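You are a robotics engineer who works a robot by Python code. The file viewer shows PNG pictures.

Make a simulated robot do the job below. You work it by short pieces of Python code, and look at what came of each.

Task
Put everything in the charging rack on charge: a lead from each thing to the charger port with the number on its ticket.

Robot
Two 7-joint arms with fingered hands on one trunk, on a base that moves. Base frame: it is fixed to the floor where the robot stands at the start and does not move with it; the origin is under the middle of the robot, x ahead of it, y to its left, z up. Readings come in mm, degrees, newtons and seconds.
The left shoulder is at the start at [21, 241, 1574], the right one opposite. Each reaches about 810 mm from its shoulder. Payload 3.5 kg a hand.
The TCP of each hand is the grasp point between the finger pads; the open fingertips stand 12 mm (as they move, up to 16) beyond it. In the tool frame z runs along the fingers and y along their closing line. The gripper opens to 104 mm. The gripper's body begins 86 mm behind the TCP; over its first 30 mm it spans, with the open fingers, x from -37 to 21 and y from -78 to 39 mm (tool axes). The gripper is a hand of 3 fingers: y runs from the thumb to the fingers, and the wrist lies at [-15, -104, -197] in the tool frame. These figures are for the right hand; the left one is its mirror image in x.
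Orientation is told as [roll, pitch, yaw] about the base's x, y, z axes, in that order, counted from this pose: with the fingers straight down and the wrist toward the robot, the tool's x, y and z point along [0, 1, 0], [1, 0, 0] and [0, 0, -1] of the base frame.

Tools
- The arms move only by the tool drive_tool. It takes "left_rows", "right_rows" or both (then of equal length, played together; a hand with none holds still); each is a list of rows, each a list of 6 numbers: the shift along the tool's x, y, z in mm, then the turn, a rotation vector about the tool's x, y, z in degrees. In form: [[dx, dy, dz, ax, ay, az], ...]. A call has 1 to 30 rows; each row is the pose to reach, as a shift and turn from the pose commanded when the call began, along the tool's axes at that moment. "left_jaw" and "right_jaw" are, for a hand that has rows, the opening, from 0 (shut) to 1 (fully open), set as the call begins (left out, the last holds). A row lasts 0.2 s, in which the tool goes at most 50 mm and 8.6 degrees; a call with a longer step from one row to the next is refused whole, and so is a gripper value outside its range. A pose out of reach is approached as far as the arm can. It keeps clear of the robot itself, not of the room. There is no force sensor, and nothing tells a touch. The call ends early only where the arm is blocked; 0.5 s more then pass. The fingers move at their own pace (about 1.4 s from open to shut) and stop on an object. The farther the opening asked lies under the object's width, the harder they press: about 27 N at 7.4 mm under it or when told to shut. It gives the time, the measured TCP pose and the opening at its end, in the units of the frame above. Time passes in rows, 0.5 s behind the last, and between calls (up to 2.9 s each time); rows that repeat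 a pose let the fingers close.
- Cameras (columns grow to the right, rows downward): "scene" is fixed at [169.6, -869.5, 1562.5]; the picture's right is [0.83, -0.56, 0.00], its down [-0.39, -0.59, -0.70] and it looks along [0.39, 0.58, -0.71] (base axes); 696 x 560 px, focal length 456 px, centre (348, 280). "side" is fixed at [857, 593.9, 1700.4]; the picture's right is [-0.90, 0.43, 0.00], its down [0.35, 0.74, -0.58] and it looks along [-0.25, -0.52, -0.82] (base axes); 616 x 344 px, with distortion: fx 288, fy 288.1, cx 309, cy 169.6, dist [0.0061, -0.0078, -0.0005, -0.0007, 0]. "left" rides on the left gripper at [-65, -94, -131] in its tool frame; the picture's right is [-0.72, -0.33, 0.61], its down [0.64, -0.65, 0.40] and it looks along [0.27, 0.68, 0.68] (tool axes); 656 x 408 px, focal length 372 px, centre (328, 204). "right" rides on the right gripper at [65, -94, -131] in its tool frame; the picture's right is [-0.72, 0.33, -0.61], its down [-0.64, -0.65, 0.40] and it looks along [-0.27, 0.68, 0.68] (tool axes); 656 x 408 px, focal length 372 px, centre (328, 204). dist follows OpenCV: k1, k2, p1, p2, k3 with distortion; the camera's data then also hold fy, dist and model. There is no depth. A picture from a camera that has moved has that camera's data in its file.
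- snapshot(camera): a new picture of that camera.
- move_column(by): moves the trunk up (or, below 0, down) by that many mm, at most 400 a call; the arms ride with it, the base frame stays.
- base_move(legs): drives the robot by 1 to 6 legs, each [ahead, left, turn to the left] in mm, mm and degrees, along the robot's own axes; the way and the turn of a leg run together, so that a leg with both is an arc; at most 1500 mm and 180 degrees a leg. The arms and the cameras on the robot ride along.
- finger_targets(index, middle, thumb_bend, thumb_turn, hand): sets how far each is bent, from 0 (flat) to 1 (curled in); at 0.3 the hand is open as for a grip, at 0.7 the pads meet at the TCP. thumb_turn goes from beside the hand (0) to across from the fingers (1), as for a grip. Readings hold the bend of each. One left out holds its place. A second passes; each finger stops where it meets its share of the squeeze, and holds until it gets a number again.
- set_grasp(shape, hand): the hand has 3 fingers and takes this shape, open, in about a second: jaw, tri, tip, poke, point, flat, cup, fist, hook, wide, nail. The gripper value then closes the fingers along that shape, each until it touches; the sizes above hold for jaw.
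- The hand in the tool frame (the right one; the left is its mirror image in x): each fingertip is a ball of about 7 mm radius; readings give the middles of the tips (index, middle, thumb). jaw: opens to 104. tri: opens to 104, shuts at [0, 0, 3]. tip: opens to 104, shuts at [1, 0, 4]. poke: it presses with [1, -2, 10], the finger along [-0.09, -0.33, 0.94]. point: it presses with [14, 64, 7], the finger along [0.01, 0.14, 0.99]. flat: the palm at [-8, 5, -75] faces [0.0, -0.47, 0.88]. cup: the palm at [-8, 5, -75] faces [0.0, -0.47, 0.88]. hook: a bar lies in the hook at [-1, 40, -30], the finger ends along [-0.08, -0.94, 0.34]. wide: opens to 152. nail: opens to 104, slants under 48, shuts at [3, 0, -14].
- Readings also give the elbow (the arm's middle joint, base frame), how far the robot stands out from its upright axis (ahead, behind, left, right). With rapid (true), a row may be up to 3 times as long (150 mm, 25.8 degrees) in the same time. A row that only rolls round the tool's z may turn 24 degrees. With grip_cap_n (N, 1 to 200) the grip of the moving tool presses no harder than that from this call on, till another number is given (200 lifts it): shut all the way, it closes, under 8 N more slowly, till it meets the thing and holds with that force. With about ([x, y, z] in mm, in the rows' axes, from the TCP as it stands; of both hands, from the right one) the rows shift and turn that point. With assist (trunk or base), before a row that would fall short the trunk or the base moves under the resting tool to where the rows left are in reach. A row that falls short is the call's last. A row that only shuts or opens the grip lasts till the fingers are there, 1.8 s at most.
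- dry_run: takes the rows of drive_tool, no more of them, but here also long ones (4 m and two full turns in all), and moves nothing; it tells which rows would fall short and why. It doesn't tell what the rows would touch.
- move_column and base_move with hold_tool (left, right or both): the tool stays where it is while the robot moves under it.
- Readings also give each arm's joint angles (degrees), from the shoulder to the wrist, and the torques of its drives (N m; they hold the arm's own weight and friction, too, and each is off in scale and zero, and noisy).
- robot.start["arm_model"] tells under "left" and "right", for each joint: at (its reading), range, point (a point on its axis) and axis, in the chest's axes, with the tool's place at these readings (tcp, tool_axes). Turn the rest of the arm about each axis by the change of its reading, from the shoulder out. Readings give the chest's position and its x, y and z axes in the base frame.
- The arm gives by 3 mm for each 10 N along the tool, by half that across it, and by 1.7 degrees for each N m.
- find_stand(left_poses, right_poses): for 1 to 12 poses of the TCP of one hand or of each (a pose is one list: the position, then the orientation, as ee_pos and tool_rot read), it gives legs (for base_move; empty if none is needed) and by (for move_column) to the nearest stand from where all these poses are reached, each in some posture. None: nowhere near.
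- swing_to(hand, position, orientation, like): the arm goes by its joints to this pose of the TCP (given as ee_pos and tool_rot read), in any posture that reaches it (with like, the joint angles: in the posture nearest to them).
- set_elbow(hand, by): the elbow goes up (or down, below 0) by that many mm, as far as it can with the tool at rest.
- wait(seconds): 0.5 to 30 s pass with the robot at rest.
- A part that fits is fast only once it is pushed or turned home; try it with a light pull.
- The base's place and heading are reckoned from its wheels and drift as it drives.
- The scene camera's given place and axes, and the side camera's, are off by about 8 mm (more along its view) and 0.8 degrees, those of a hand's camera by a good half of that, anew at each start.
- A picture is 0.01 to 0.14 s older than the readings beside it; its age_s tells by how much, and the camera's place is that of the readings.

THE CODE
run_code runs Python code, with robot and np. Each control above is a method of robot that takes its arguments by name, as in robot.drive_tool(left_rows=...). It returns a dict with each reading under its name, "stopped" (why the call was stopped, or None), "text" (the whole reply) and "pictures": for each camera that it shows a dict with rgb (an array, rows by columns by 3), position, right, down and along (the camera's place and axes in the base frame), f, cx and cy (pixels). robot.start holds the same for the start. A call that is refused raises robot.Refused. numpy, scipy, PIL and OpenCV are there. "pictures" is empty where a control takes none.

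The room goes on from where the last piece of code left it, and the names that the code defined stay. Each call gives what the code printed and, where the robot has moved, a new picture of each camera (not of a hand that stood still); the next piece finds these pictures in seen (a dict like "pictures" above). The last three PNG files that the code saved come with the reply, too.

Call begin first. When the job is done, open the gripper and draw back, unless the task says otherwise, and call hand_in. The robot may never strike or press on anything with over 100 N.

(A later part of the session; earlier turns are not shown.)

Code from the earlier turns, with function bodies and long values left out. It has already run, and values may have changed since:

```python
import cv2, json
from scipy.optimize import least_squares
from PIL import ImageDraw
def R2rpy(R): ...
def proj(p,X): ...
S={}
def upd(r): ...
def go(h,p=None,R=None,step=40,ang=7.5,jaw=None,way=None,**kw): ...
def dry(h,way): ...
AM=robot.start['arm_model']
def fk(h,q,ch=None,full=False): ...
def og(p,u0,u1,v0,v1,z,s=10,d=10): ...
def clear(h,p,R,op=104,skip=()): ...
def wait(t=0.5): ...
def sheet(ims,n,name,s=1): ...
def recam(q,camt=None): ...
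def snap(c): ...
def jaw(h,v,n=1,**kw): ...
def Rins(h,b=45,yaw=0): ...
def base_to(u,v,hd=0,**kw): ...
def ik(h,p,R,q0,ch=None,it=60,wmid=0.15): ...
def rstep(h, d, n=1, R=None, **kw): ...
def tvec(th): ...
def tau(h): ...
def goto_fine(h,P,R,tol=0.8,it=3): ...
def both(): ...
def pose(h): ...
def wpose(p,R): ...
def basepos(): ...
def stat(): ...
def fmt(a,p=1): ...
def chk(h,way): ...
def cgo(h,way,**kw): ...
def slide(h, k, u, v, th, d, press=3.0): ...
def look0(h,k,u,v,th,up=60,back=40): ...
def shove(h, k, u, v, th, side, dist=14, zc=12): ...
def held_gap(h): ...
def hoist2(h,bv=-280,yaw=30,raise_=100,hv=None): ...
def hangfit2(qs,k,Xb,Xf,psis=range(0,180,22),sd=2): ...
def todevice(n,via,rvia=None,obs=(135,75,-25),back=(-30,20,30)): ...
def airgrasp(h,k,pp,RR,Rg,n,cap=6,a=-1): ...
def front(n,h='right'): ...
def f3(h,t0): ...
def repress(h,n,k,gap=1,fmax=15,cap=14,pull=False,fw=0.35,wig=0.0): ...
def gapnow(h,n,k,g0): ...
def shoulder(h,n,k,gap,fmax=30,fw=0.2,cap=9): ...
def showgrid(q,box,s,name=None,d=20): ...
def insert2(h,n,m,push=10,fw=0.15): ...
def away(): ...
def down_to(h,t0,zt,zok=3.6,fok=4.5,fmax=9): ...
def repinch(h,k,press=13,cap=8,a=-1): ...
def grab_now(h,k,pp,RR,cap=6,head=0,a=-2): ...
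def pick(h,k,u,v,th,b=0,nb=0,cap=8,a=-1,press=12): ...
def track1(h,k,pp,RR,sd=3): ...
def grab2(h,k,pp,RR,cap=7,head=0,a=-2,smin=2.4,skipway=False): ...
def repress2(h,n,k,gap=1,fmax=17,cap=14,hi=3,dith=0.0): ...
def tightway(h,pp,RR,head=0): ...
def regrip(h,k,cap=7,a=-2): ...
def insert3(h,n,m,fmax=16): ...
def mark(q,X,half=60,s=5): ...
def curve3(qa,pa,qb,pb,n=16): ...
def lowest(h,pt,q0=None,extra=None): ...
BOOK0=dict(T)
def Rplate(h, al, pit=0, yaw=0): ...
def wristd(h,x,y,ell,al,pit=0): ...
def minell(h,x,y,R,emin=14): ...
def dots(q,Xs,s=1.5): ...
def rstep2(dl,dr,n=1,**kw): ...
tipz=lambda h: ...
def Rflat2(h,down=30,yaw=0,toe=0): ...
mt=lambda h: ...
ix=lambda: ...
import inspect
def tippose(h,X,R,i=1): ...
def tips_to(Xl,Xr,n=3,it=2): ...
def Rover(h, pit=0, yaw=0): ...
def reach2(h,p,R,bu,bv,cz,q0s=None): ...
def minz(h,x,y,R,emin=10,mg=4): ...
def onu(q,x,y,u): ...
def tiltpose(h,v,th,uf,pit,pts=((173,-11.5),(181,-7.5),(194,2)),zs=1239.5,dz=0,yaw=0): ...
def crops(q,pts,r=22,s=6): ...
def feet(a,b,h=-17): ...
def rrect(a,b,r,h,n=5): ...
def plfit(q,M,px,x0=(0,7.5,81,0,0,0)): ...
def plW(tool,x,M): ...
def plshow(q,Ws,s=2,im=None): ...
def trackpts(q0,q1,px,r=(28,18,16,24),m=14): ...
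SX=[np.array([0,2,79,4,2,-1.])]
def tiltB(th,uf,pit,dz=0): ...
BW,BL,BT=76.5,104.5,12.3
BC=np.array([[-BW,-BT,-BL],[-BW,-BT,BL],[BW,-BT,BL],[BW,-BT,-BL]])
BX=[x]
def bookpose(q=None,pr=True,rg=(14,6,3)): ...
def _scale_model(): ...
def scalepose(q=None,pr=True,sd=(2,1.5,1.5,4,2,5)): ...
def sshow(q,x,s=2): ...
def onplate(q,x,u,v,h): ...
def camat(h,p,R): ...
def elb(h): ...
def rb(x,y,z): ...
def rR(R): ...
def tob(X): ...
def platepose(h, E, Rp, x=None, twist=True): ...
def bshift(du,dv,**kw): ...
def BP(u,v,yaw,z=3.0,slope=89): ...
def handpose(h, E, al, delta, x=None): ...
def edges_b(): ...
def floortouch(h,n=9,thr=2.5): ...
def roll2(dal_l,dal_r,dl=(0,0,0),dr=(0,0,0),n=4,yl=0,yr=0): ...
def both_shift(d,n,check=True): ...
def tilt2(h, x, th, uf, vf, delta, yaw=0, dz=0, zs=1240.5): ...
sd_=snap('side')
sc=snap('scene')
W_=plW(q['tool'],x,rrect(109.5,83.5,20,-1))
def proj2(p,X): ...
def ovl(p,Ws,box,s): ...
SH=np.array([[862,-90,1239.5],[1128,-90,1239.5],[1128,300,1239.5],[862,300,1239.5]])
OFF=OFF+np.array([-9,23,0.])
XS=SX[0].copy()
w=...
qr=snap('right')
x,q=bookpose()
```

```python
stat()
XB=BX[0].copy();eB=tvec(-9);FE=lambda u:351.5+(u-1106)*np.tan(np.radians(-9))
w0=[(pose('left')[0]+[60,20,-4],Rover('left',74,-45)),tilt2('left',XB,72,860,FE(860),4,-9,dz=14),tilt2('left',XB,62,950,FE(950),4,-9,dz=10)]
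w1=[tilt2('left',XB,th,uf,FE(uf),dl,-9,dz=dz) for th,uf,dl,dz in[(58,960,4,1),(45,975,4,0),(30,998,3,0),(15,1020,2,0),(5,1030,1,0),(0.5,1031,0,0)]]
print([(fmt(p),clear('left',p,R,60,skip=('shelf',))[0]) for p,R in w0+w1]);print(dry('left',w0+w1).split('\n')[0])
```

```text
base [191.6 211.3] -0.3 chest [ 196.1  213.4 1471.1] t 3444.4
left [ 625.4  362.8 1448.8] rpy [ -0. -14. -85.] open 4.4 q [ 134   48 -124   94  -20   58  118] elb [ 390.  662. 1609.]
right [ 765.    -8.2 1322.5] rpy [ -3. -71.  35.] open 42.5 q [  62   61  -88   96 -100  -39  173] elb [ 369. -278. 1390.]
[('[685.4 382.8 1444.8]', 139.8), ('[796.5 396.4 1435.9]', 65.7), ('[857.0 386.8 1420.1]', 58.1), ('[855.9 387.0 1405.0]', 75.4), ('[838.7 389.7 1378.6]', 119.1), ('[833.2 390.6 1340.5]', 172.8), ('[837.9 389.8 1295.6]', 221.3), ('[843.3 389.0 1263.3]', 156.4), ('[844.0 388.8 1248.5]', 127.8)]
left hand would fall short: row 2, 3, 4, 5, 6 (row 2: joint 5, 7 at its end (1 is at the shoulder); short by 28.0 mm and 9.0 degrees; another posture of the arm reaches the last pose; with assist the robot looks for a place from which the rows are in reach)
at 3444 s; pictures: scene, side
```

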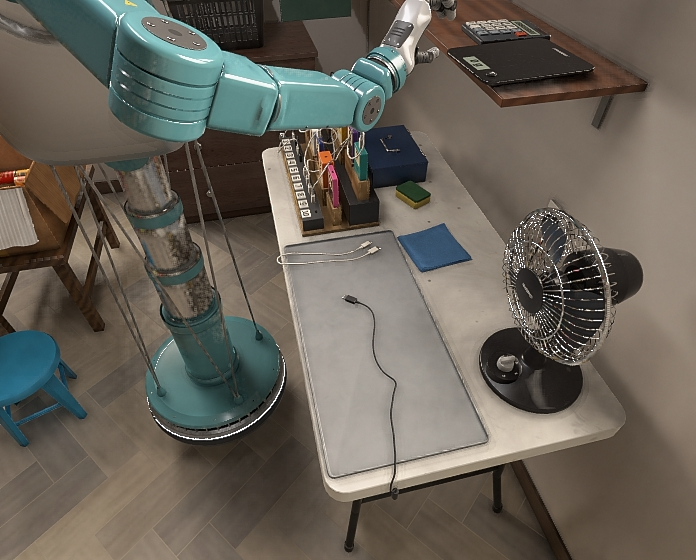

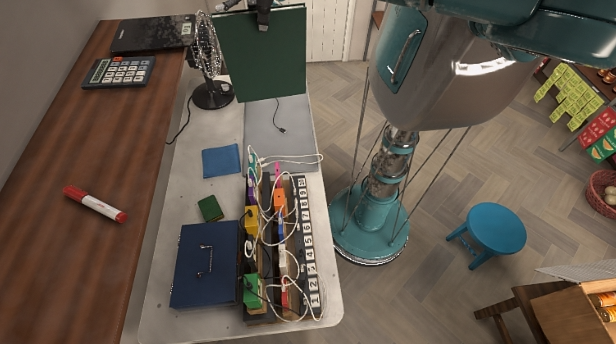

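```python
q0=np.array(S['left_joint angles']);lo,hi=np.array(AM['left']['range'],float).T
def res(v):
    qq=np.r_[v[:5],5.,v[5]];p,R=fk('left',qq);pb=tob(p)
    return np.r_[(qq-q0)*[1,1,1,1,.3,0,.3]/30,40*(R[2]-Rover('left',76,0)[2]),(pb[0]-400)/150,(pb[1]-200)/200]
r=least_squares(res,np.r_[q0[:5],q0[6]],bounds=(np.r_[lo[:5],lo[6]]+8,np.r_[hi[:5],hi[6]]-8));qa_=np.r_[r.x[:5],5.,r.x[5]];p,R=fk('left',qa_);print(qa_.round(),tob(p),R2rpy(R).round())
for t in np.linspace(0,1,6):
    pp,RR=fk('left',q0+(qa_-q0)*t);print(round(t,1),tob(pp).round(),R2rpy(RR).round())
qb_=qa_+np.array([0,0,0,0,180,-10,-180]);print(qb_.round(),fk('left',qb_)[0]-p)
```

```text
[ 112.   45. -139.  107.  -31.    5.  124.] [ 464.5  140.7 1205.8] [  0. -14. -59.]
0.0 [ 432.  155. 1449.] [ -0. -14. -85.]
0.2 [ 453.  148. 1398.] [ -1. -14. -79.]
0.4 [ 466.  143. 1347.] [ -1. -14. -73.]
0.6 [ 472.  141. 1297.] [ -1. -14. -68.]
0.8 [ 472.  140. 1250.] [ -0. -14. -63.]
1.0 [ 464.  141. 1206.] [  0. -14. -59.]
[ 112.   45. -139.  107.  149.   -5.  -56.] [-0.1  0.  -0.1]
at 3444 s; pictures: none, as the robot has not moved
```

```python
bshift(-220,0)
def swing(h,qq):
    p,R=fk(h,qq);a,b=wpose(p,R);r=upd(robot.swing_to(hand=h,position=a,orientation=b,like=[float(v) for v in qq]));print(np.round(S[h+'_joint angles']),fmt(pose(h)[0]),S['time']);return r
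swing('left',q0+(qa_-q0)*.5);swing('left',qa_);x,q=bookpose()
qn=np.array(S['left_joint angles']);qb_=qn+np.array([0,0,0,0,180,-2*qn[5],-180]);print(qb_);swing('left',qb_);x,q=bookpose()
```

```text
[ 123.   47. -132.  101.  -26.   31.  122.] [445.6 348.3 1322.8] 3447.7
[ 112.   44. -140.  107.  -29.    4.  122.] [441.6 346.5 1205.9] 3448.9
3448.9 book [2.0 -1.8 83.8 4.7 -1.2 -0.9] 0.07 93 edge [519 353 1019] [400 280 1022] slope 80.8 op 4.9
[ 112.3   44.2 -139.8  107.4  151.1   -4.5  -57.6]
Traceback (most recent call last):
  File "code417", line 5, in <module>
    qn=np.array(S['left_joint angles']);qb_=qn+np.array([0,0,0,0,180,-2*qn[5],-180]);print(qb_);swing('left',qb_);x,q=bookpose()
                                                                                                ~~~~~^^^^^^^^^^^^
  File "code417", line 3, in swing
    p,R=fk(h,qq);a,b=wpose(p,R);r=upd(robot.swing_to(hand=h,position=a,orientation=b,like=[float(v) for v in qq]));print(np.round(S[h+'_joint angles']),fmt(pose(h)[0]),S['time']);return r
                                      ~~~~~~~~~~~~~~^^^^^^^^^^^^^^^^^^^^^^^^^^^^^^^^^^^^^^^^^^^^^^^^^^^^^^^^^^^^^
Refused: it found no way there; nothing moved
at 3449 s; pictures: scene, right, left, side
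```

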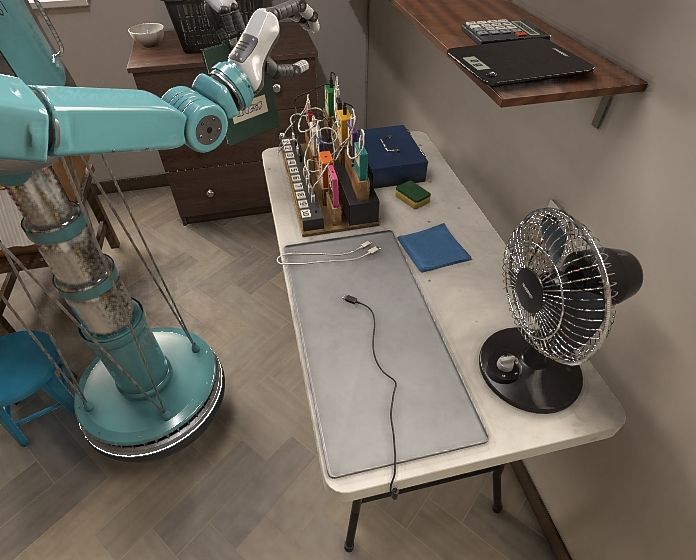

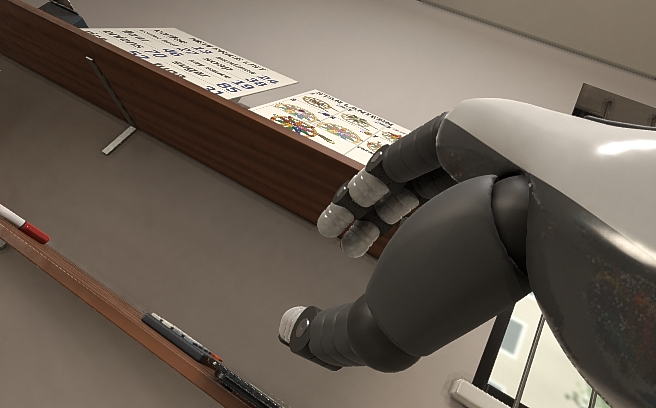

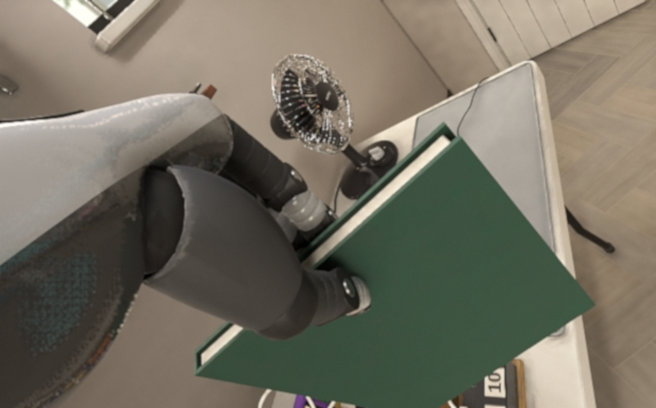

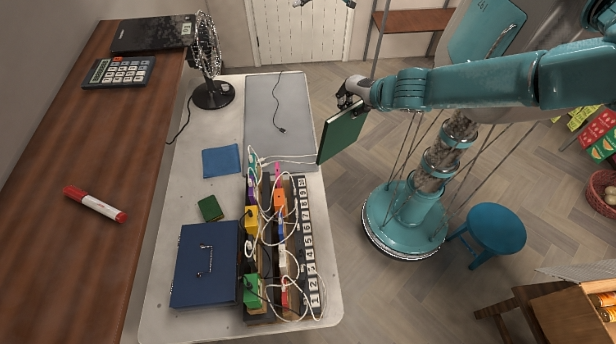

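```python
bshift(60,0)
for i in range(4):
    qn=np.array(S['left_joint angles']);t=qn+np.array([0,0,0,0,40,0,-40]);t[5]=[2,0,-3,-6][i]
    try: swing('left',t)
    except Exception as e: print(i,e);break
x,q=bookpose()
```

```text
[ 112.   45. -139.  108.   -9.    2.  102.] [511.1 344.0 1215.1] 3451.8
[ 112.   45. -139.  107.   -9.    0.  101.] [518.1 346.4 1217.1] 3453.0
[ 113.   44. -140.  108.   19.   -3.   75.] [525.8 354.8 1212.9] 3454.5
[ 112.   44. -139.  107.   60.   -6.   33.] [521.2 367.0 1203.4] 3456.0
3456.0 book [-0.7 -1.6 83.5 4.6 -1.9 -8.6] 0.09 82 edge [597 399 1020] [497 301 1016] slope 82.2 op 5.2
at 3456 s; pictures: scene, right, left, side
```

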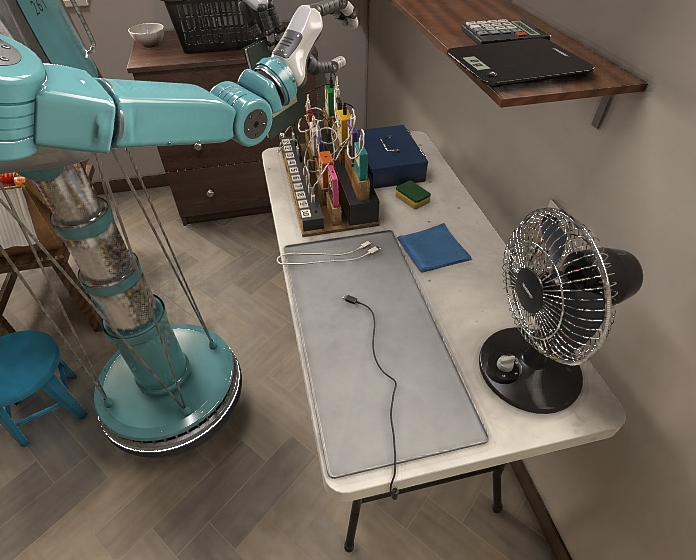

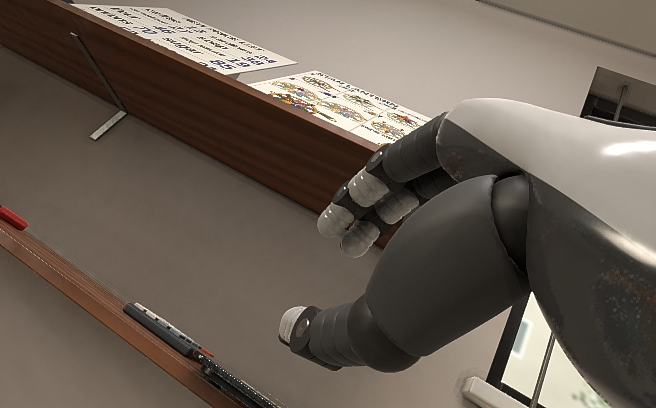

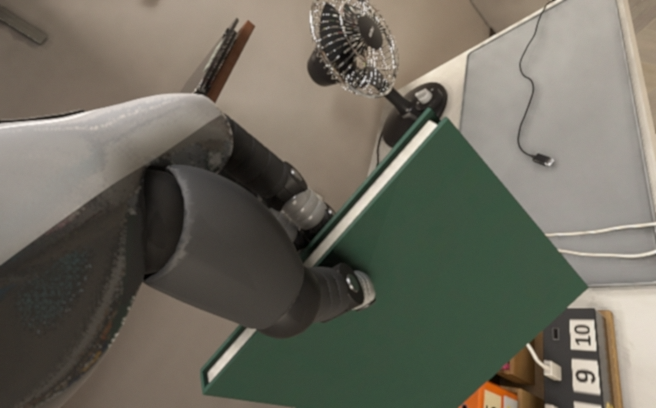

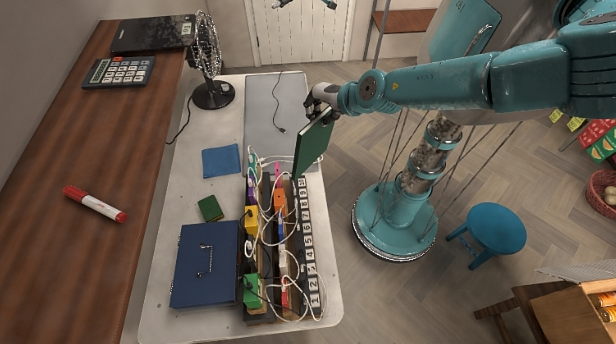

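```python
qn=np.array(S['left_joint angles']);b=basepos()[0]
Pt=np.array([b[0]+560,b[1]+180,1440]);qt,e,mg,el=ik('left',Pt,Rover('left',72,-15),[75,20,-40,95,30,-85,30],it=100);print(qt.round(),e,mg,el)
for t in np.linspace(0,1,9):
    pp,RR=fk('left',qn+(qt-qn)*t);print(round(t,2),pp.round(),R2rpy(RR).round(),(pp+RR[:,2]*190).round())
```

```text
[ 87.  45. -62. 104.  57. -74.  41.] 3.603716751884795e-13 39.68284720413092 [ 291.9  648.5 1473.6]
0.0 [ 522.  366. 1203.] [  5. -12. -55.] [ 558.  344. 1018.]
0.12 [ 540.  348. 1228.] [  7. -13. -52.] [ 583.  329. 1044.]
0.25 [ 557.  334. 1256.] [  8. -14. -49.] [ 606.  318. 1074.]
0.38 [ 571.  327. 1287.] [  8. -15. -45.] [ 625.  312. 1106.]
0.5 [ 582.  327. 1320.] [  8. -16. -40.] [ 640.  313. 1140.]
0.62 [ 590.  333. 1353.] [  7. -17. -35.] [ 651.  321. 1173.]
0.75 [ 595.  346. 1385.] [  6. -18. -29.] [ 656.  334. 1205.]
0.88 [ 597.  366. 1414.] [  3. -18. -22.] [ 656.  352. 1234.]
1.0 [ 594.  390. 1440.] [  0. -18. -15.] [ 650.  375. 1259.]
at 3456 s; pictures: none, as the robot has not moved
```

```python
swing('left',qn+(qt-qn)*.5);swing('left',qt);x,q=bookpose()
base_to(200,205);x,q=bookpose();XB=BX[0].copy();XB[5]=0
w0=[tilt2('left',XB,72,860,FE(860),4,-9,dz=14),tilt2('left',XB,62,950,FE(950),4,-9,dz=10)]
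w1=[tilt2('left',XB,th,uf,FE(uf),dl,-9,dz=dz) for th,uf,dl,dz in[(58,960,4,1),(45,975,4,0),(30,998,3,0),(15,1020,2,0),(5,1030,1,0),(0.5,1031,0,0)]]
print(dry('left',w0+w1).split('\n')[0]);stat()
```

```text
[ 102.   45. -102.  106.   60.  -39.   38.] [583.0 327.0 1319.6] 3457.7
[ 84.  45. -60. 105.  56. -75.  41.] [595.7 390.4 1434.8] 3459.5
3459.5 book [3.9 -1.2 84.5 4.2 -0.5 -11.7] 0.07 65 edge [649 450 1248] [640 310 1257] slope 76.1 op 5.3
3461.5 book [-3.2 -2.2 83.8 4.3 -3.4 -9.4] 0.2 42 edge [806 433 1248] [790 295 1262] slope 75.6 op 4.5
every row is in reach
base [197.8 208.7] -0.2 chest [ 199.4  207.9 1474.2] t 3461.5
left [ 753.3  386.6 1436.6] rpy [ -0. -18. -15.] open 4.5 q [ 85  45 -60 105  56 -75  41] elb [ 455.  640. 1464.]
right [ 767.3  -15.5 1322. ] rpy [ -3. -71.  35.] open 42.5 q [ 65  61 -92  96 -99 -41 172] elb [ 372. -284. 1399.]
at 3462 s; pictures: scene, right, left, side
```

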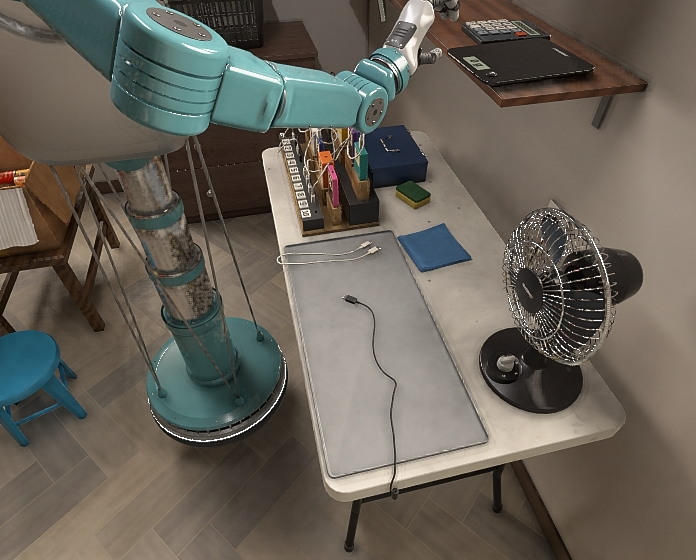

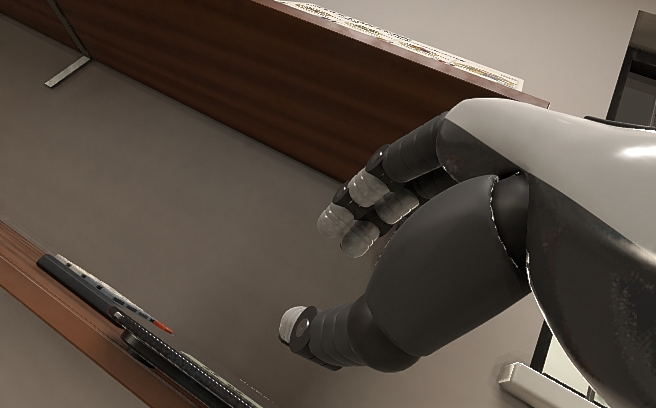

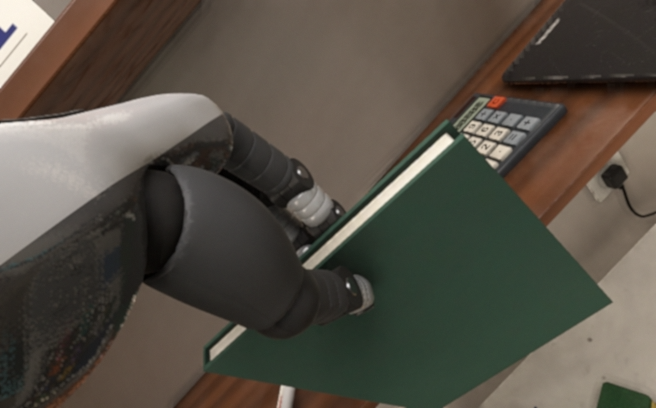

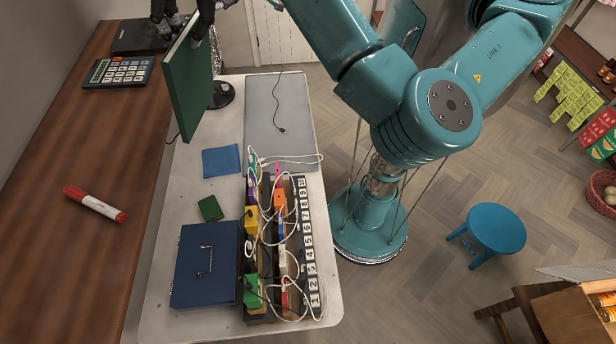

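```python
x,e=plfit(q,np.array([BC[0],BC[1],BC[3],BC[0]+[0,BT,0]]),np.array([(461,136),(612,301),(204,372),(447,121)]),BX[0]);print(fmt(x),e);BX[0]=x;x,q=bookpose();XB=BX[0].copy();XB[5]=0
w0=[tilt2('left',XB,72,850,FE(850),4,-9,dz=16),tilt2('left',XB,62,950,FE(950),4,-9,dz=12)]
chk('left',w0);go('left',way=w0,step=12,ang=3);wait(.5);x,q=bookpose();XB=BX[0].copy();XB[5]=0
w1=[tilt2('left',XB,th,uf,FE(uf),dl,-9,dz=dz) for th,uf,dl,dz in[(58,960,4,1),(45,975,4,0),(30,998,3,0),(15,1020,2,0)]]
chk('left',w1);go('left',way=w1,step=8,ang=3);wait(.5);x,q=bookpose();plshow(q,[plW(q['tool'],x,BC),SH+[0,300,0]]).save('a.png')
```

```text
[-3.3 -3.2 86.1 5.2 -3.8 0.7] 1.0419625069524534
3461.5 book [-3.4 -2.8 84.9 5.3 -3.6 0.9] 0.06 99 edge [816 432 1249] [775 298 1257] slope 76.8 op 4.5
3464.7 book [-4.4 -5.1 84.7 7.2 -3.9 -2.1] 0.12 89 edge [951 443 1251] [933 304 1255] slope 65.1 op 4.7
3469.4 book [-2.7 4.9 84.6 0.4 -2.5 -1.0] 0.0 39 edge [1030 440 1257] [1013 301 1257] slope 13.5 op 5.0
at 3469 s; pictures: scene, left, side, a.png
```

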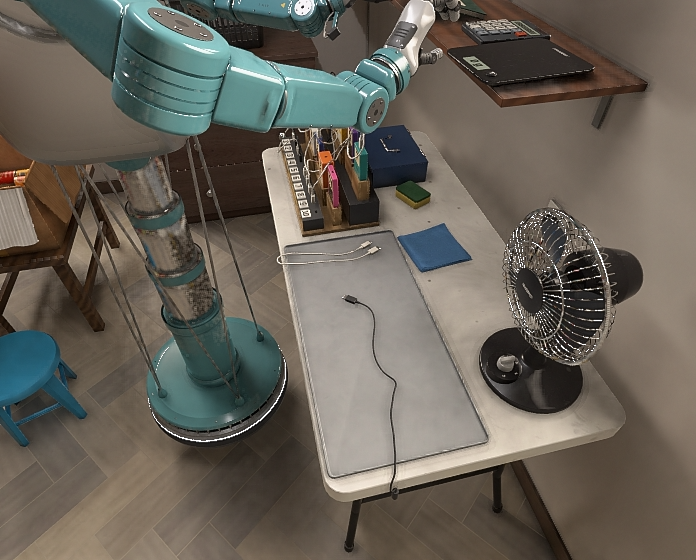

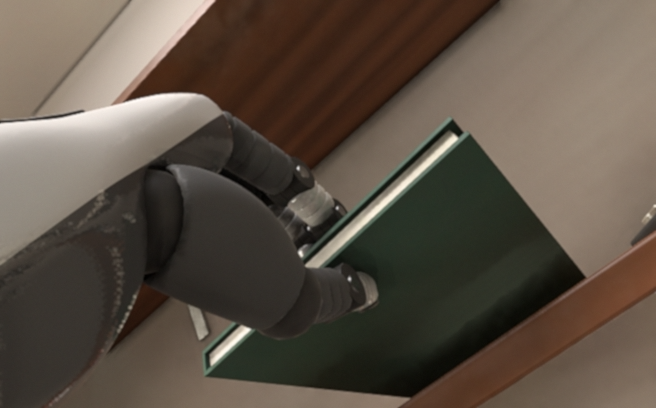

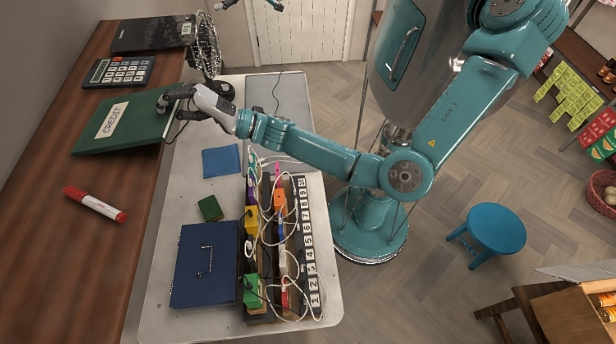

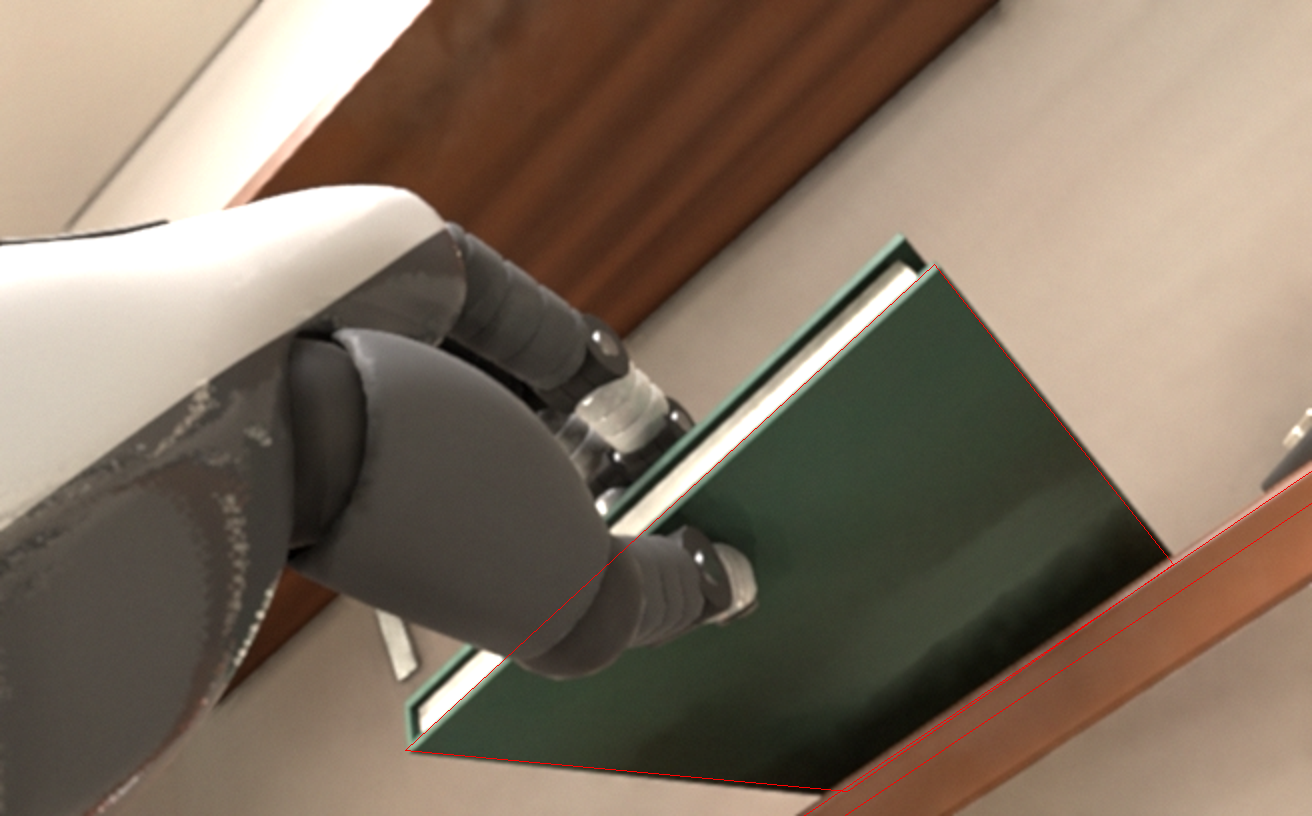

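```python
w1=[tilt2('left',XB,th,uf,FE(uf),dl,-9,dz=dz) for th,uf,dl,dz in[(5,1028,1,0),(0.3,1029,0,0)]]
chk('left',w1);go('left',way=w1,step=6,ang=3);wait(.5);print(pose('left')[0],R2rpy(pose('left')[1]))
jaw('left',0.36,n=5);rstep('left',-50*eB,4);jaw('left',0.0,n=4,grip_cap_n=10);wait(.5)
q=snap('left');print(S['left_fingertips'],pose('left')[0])
NE=np.array([1029,FE(1029),0])-209*eB
bk=lambda c,z:np.array([c-76.5*tvec(81),c+76.5*tvec(81),c+76.5*tvec(81)+209*eB,c-76.5*tvec(81)+209*eB])+[0,0,z]
plshow(q,[bk(NE,1240.5),bk(NE,1252.8)]).save('a.png');print(NE)
```

```text
[ 842.1  392.1 1247.2] [-13.6 -89.8   8.1]
[[-7.3, 4.0, 4.0], [10.7, 3.6, 1.8], [0.9, -3.0, 2.3]] [ 792.8  400.  1246.7]
[822.6 396.4   0. ]
at 3478 s; pictures: scene, left, side, a.png
```

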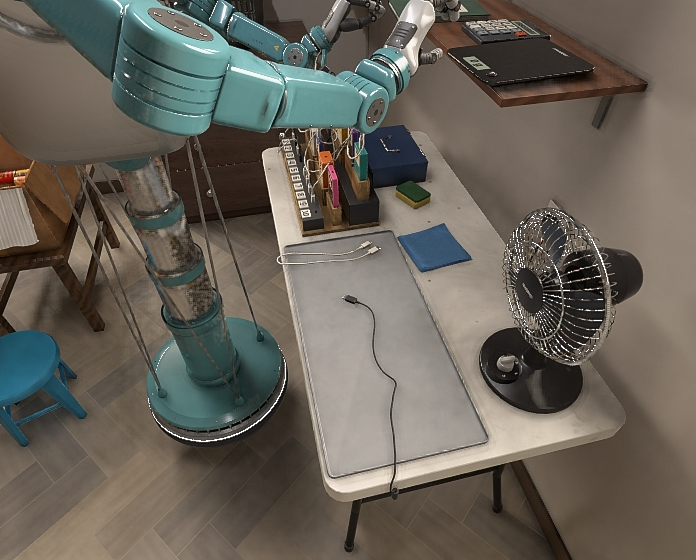

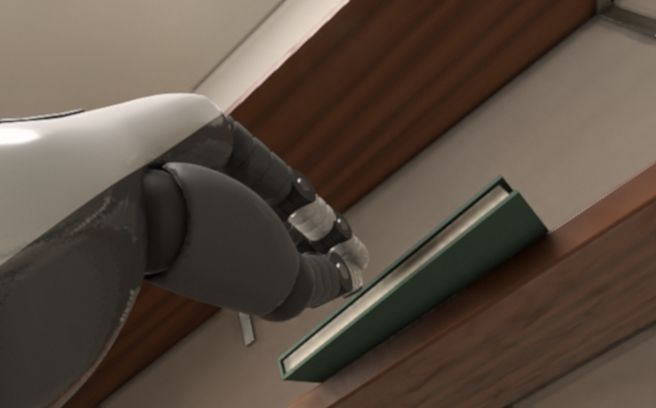

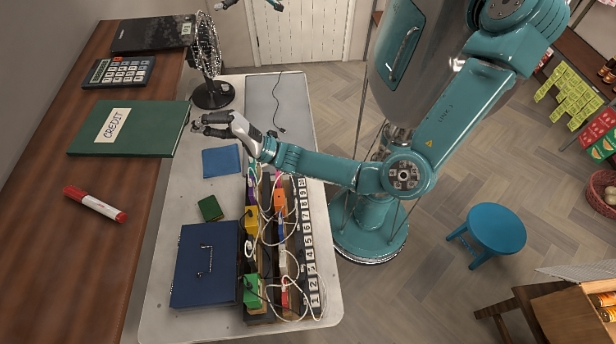

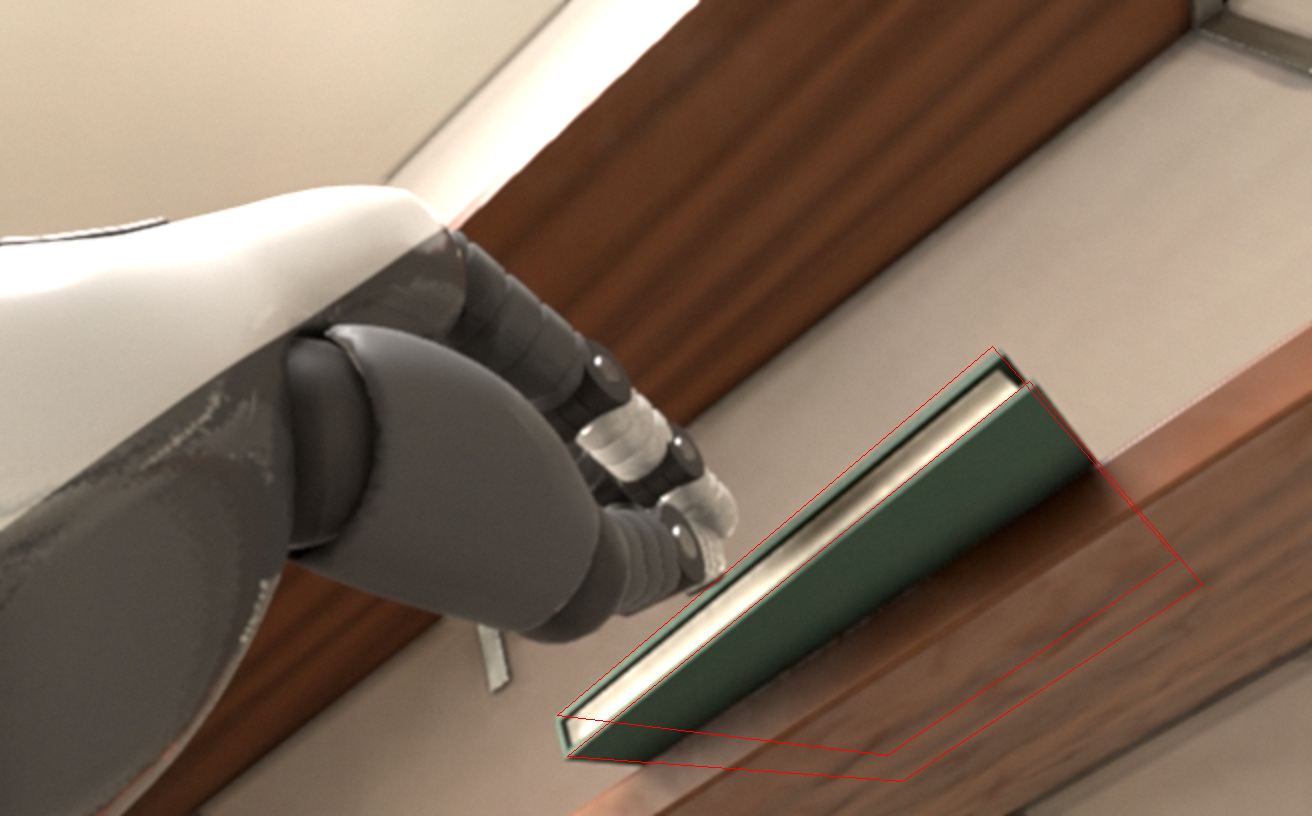

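```python
R=Rover('left',70,-9);tip=R@np.array([1.7,3.8,3]);Pt=lambda c,gap,z=1249.5:np.array([c[0],c[1],z])-(7+gap)*eB-tip
NE0=np.array([897.5,383.5,0]);w=[(Pt(NE,22,1262),Rover('left',35,-9)),(Pt(NE,12),R)]
chk('left',w+[(Pt(NE0,0),R)]);go('left',way=w,step=10,ang=5);goto_fine('left',Pt(NE,10),R,it=2);t0=tau('left')
for i in range(3):
    rstep('left',eB*28.5,6);print(fmt(pose('left')[0]),fmt(f3('left',t0)))
rstep('left',-eB*25+[0,0,10],3);rstep('left',-eB*60+[0,0,100],6);go('left',[740,330,1400],Rins('left',35),step=25);wait(.5)
q=snap('left');og(q,850,1150,220,520,1252,2.5,20).save('a.png');print(BOOK0)
```

```text
[827.3 392.6 1251.4] [0.2 -0.2 -0.5]
[854.9 388.6 1251.3] [-0.3 0.4 0.7]
[882.9 384.0 1253.8] [-1.0 1.0 2.2]
{'nr top': array([ 886.5,  308.5, 1249. ]), 'nr bot': array([ 886.7,  308.5, 1239. ]), 'nl top': array([ 908.5,  458.6, 1251.5]), 'fr top': array([1094.6,  274.9, 1251.5]), 'fl top': array([1117. ,  428.2, 1252.8]), 'cap': array([1004.3,  536.1, 1252.9])}
at 3493 s; pictures: scene, left, side, a.png
```

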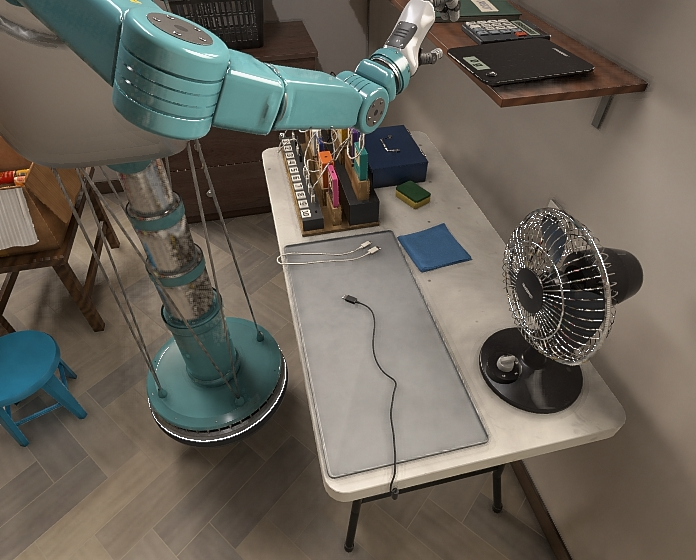

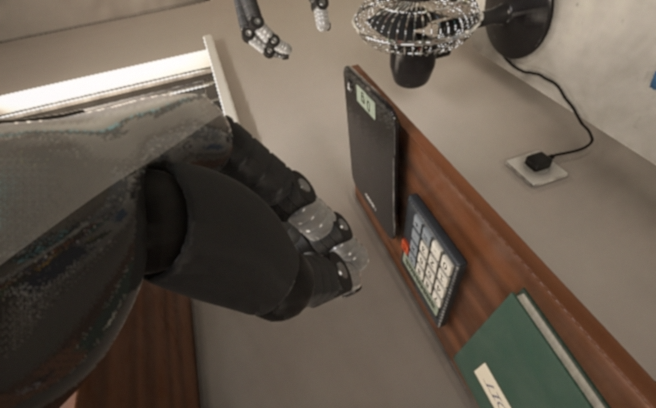

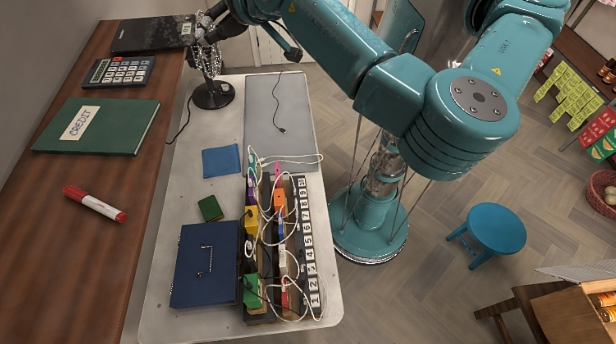

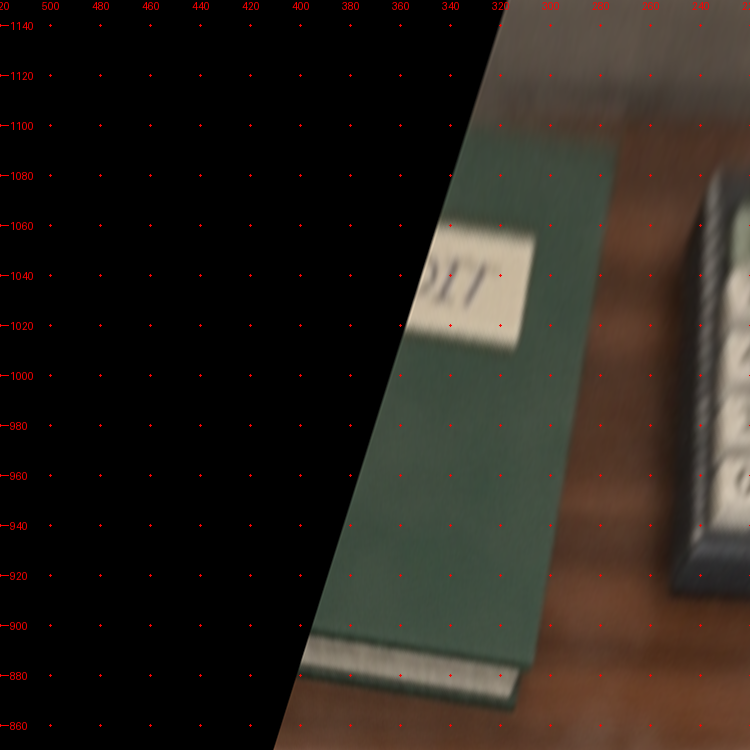

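```python
base_to(30,100)
b=basepos()[0];Pt_=np.array([b[0]+520,b[1]-170,1400]);qt,e,mg,el=ik('right',Pt_,Rins('right',25),[55,44,-43,113,54,-49,-56],it=100);print(qt.round(),e)
qn=np.array(S['right_joint angles'])
for t in np.linspace(0,1,6): print(fk('right',qn+(qt-qn)*t)[0].round())
swing('right',qt);base_to(200,120);wait(.5);ql,qr=both();stat()
sheet([og(ql,780,1150,-130,200,1259,2,20),og(qr,780,1150,-130,200,1259,2,20)],2,'a.png')
```

```text
[ 56.  54. -42. 123.  59. -49. -52.] 6.625344632999919e-13
[ 604. -127. 1321.]
[ 642. -163. 1371.]
[ 653. -188. 1379.]
[ 639. -179. 1371.]
[ 606. -136. 1373.]
[ 553.  -72. 1400.]
[ 60.  56. -47. 123.  59. -47. -50.] [551.8 -72.0 1399.3] 3499.5
base [198.  122.2] -0.6 chest [ 201.3  120.5 1470. ] t 3502.1
left [ 741.8  240.5 1400.7] rpy [ 55.  -0. -90.] open 0.1 q [ 92  51 -81 112  69 -40 -38] elb [ 438.  575. 1480.]
right [ 719.1  -51.8 1399.6] rpy [-65.  -0.  90.] open 42.5 q [ 60  56 -47 123  60 -46 -50] elb [ 388. -362. 1390.]
at 3502 s; pictures: scene, right, left, side, a.png
```

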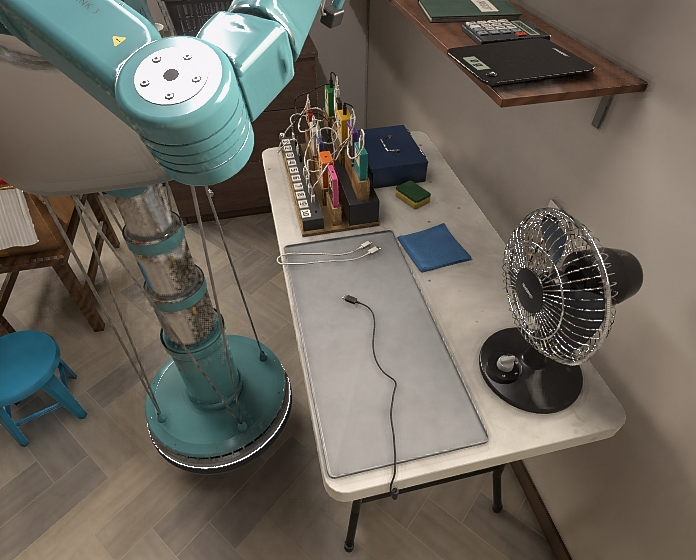

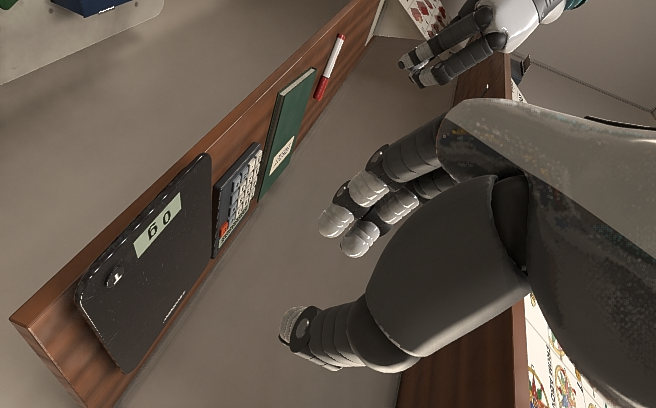

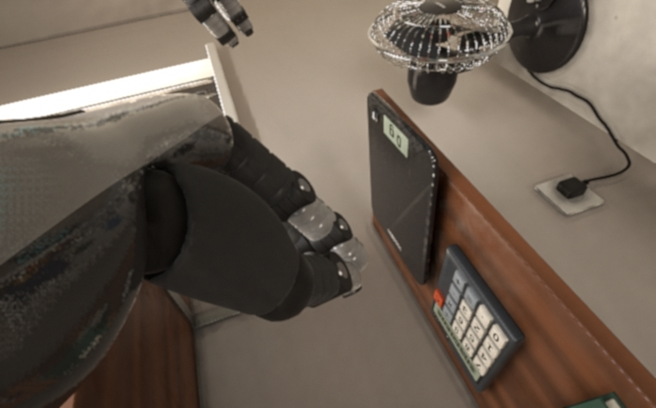

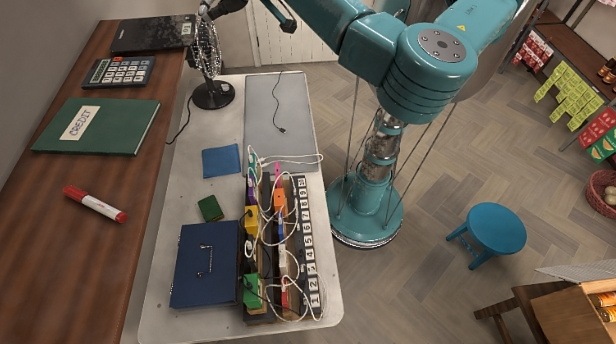

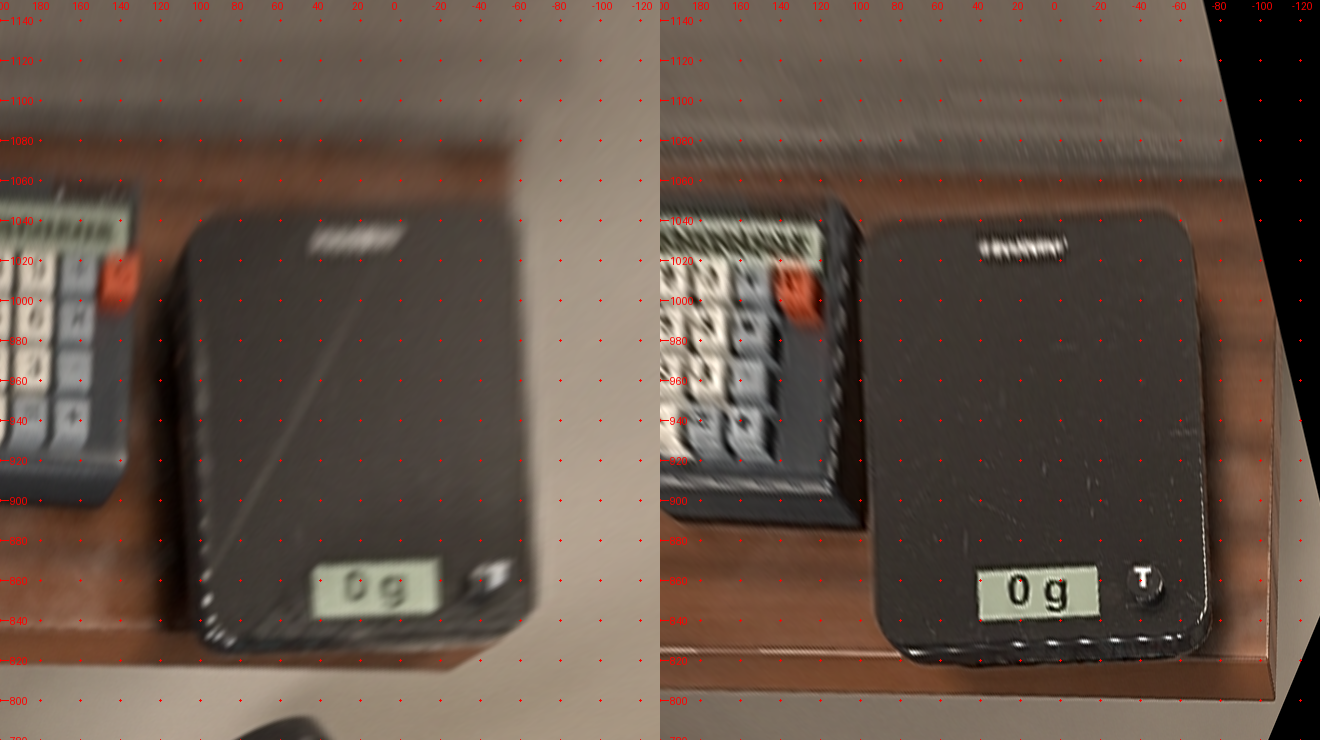

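```python
jaw('right',0,n=4,grip_cap_n=10);eS=tvec(2);R=Rover('right',68,2);tip=R@np.array([-2.5,4,3.5]);Pt=lambda c,gap,z=1255:np.array([c[0],c[1],z])-(7+gap)*eS-tip
N1=np.array([827,11,0]);w=[(np.array([740,0,1350.]),Rover('right',50,40)),(Pt(N1,25,1275),R),(Pt(N1,14),R)]
chk('right',w+[(Pt(N1+52*eS,0),R)]);go('right',way=w,step=15,ang=5);goto_fine('right',Pt(N1,12),R,it=2);t0=tau('right')
for i in range(3):
    rstep('right',eS*21,6);print(fmt(pose('right')[0]),fmt(f3('right',t0)))
rstep('right',-eS*25+[0,0,10],3);rstep('right',-eS*60+[0,0,100],6);cgo('right',[([770,-90,1430],Rins('right',25))],step=25);wait(.5)
ql,qr=both();sheet([og(ql,820,1150,-130,200,1259,2,20),og(qr,820,1150,-130,200,1259,2,20)],2,'a.png')
```

```text
[821.6 15.4 1259.2] [-4.9 -1.2 0.3]
[843.9 13.9 1258.5] [-4.1 -1.4 1.7]
[865.5 14.8 1259.0] [-3.6 -1.6 1.0]
at 3523 s; pictures: scene, right, side, a.png
```

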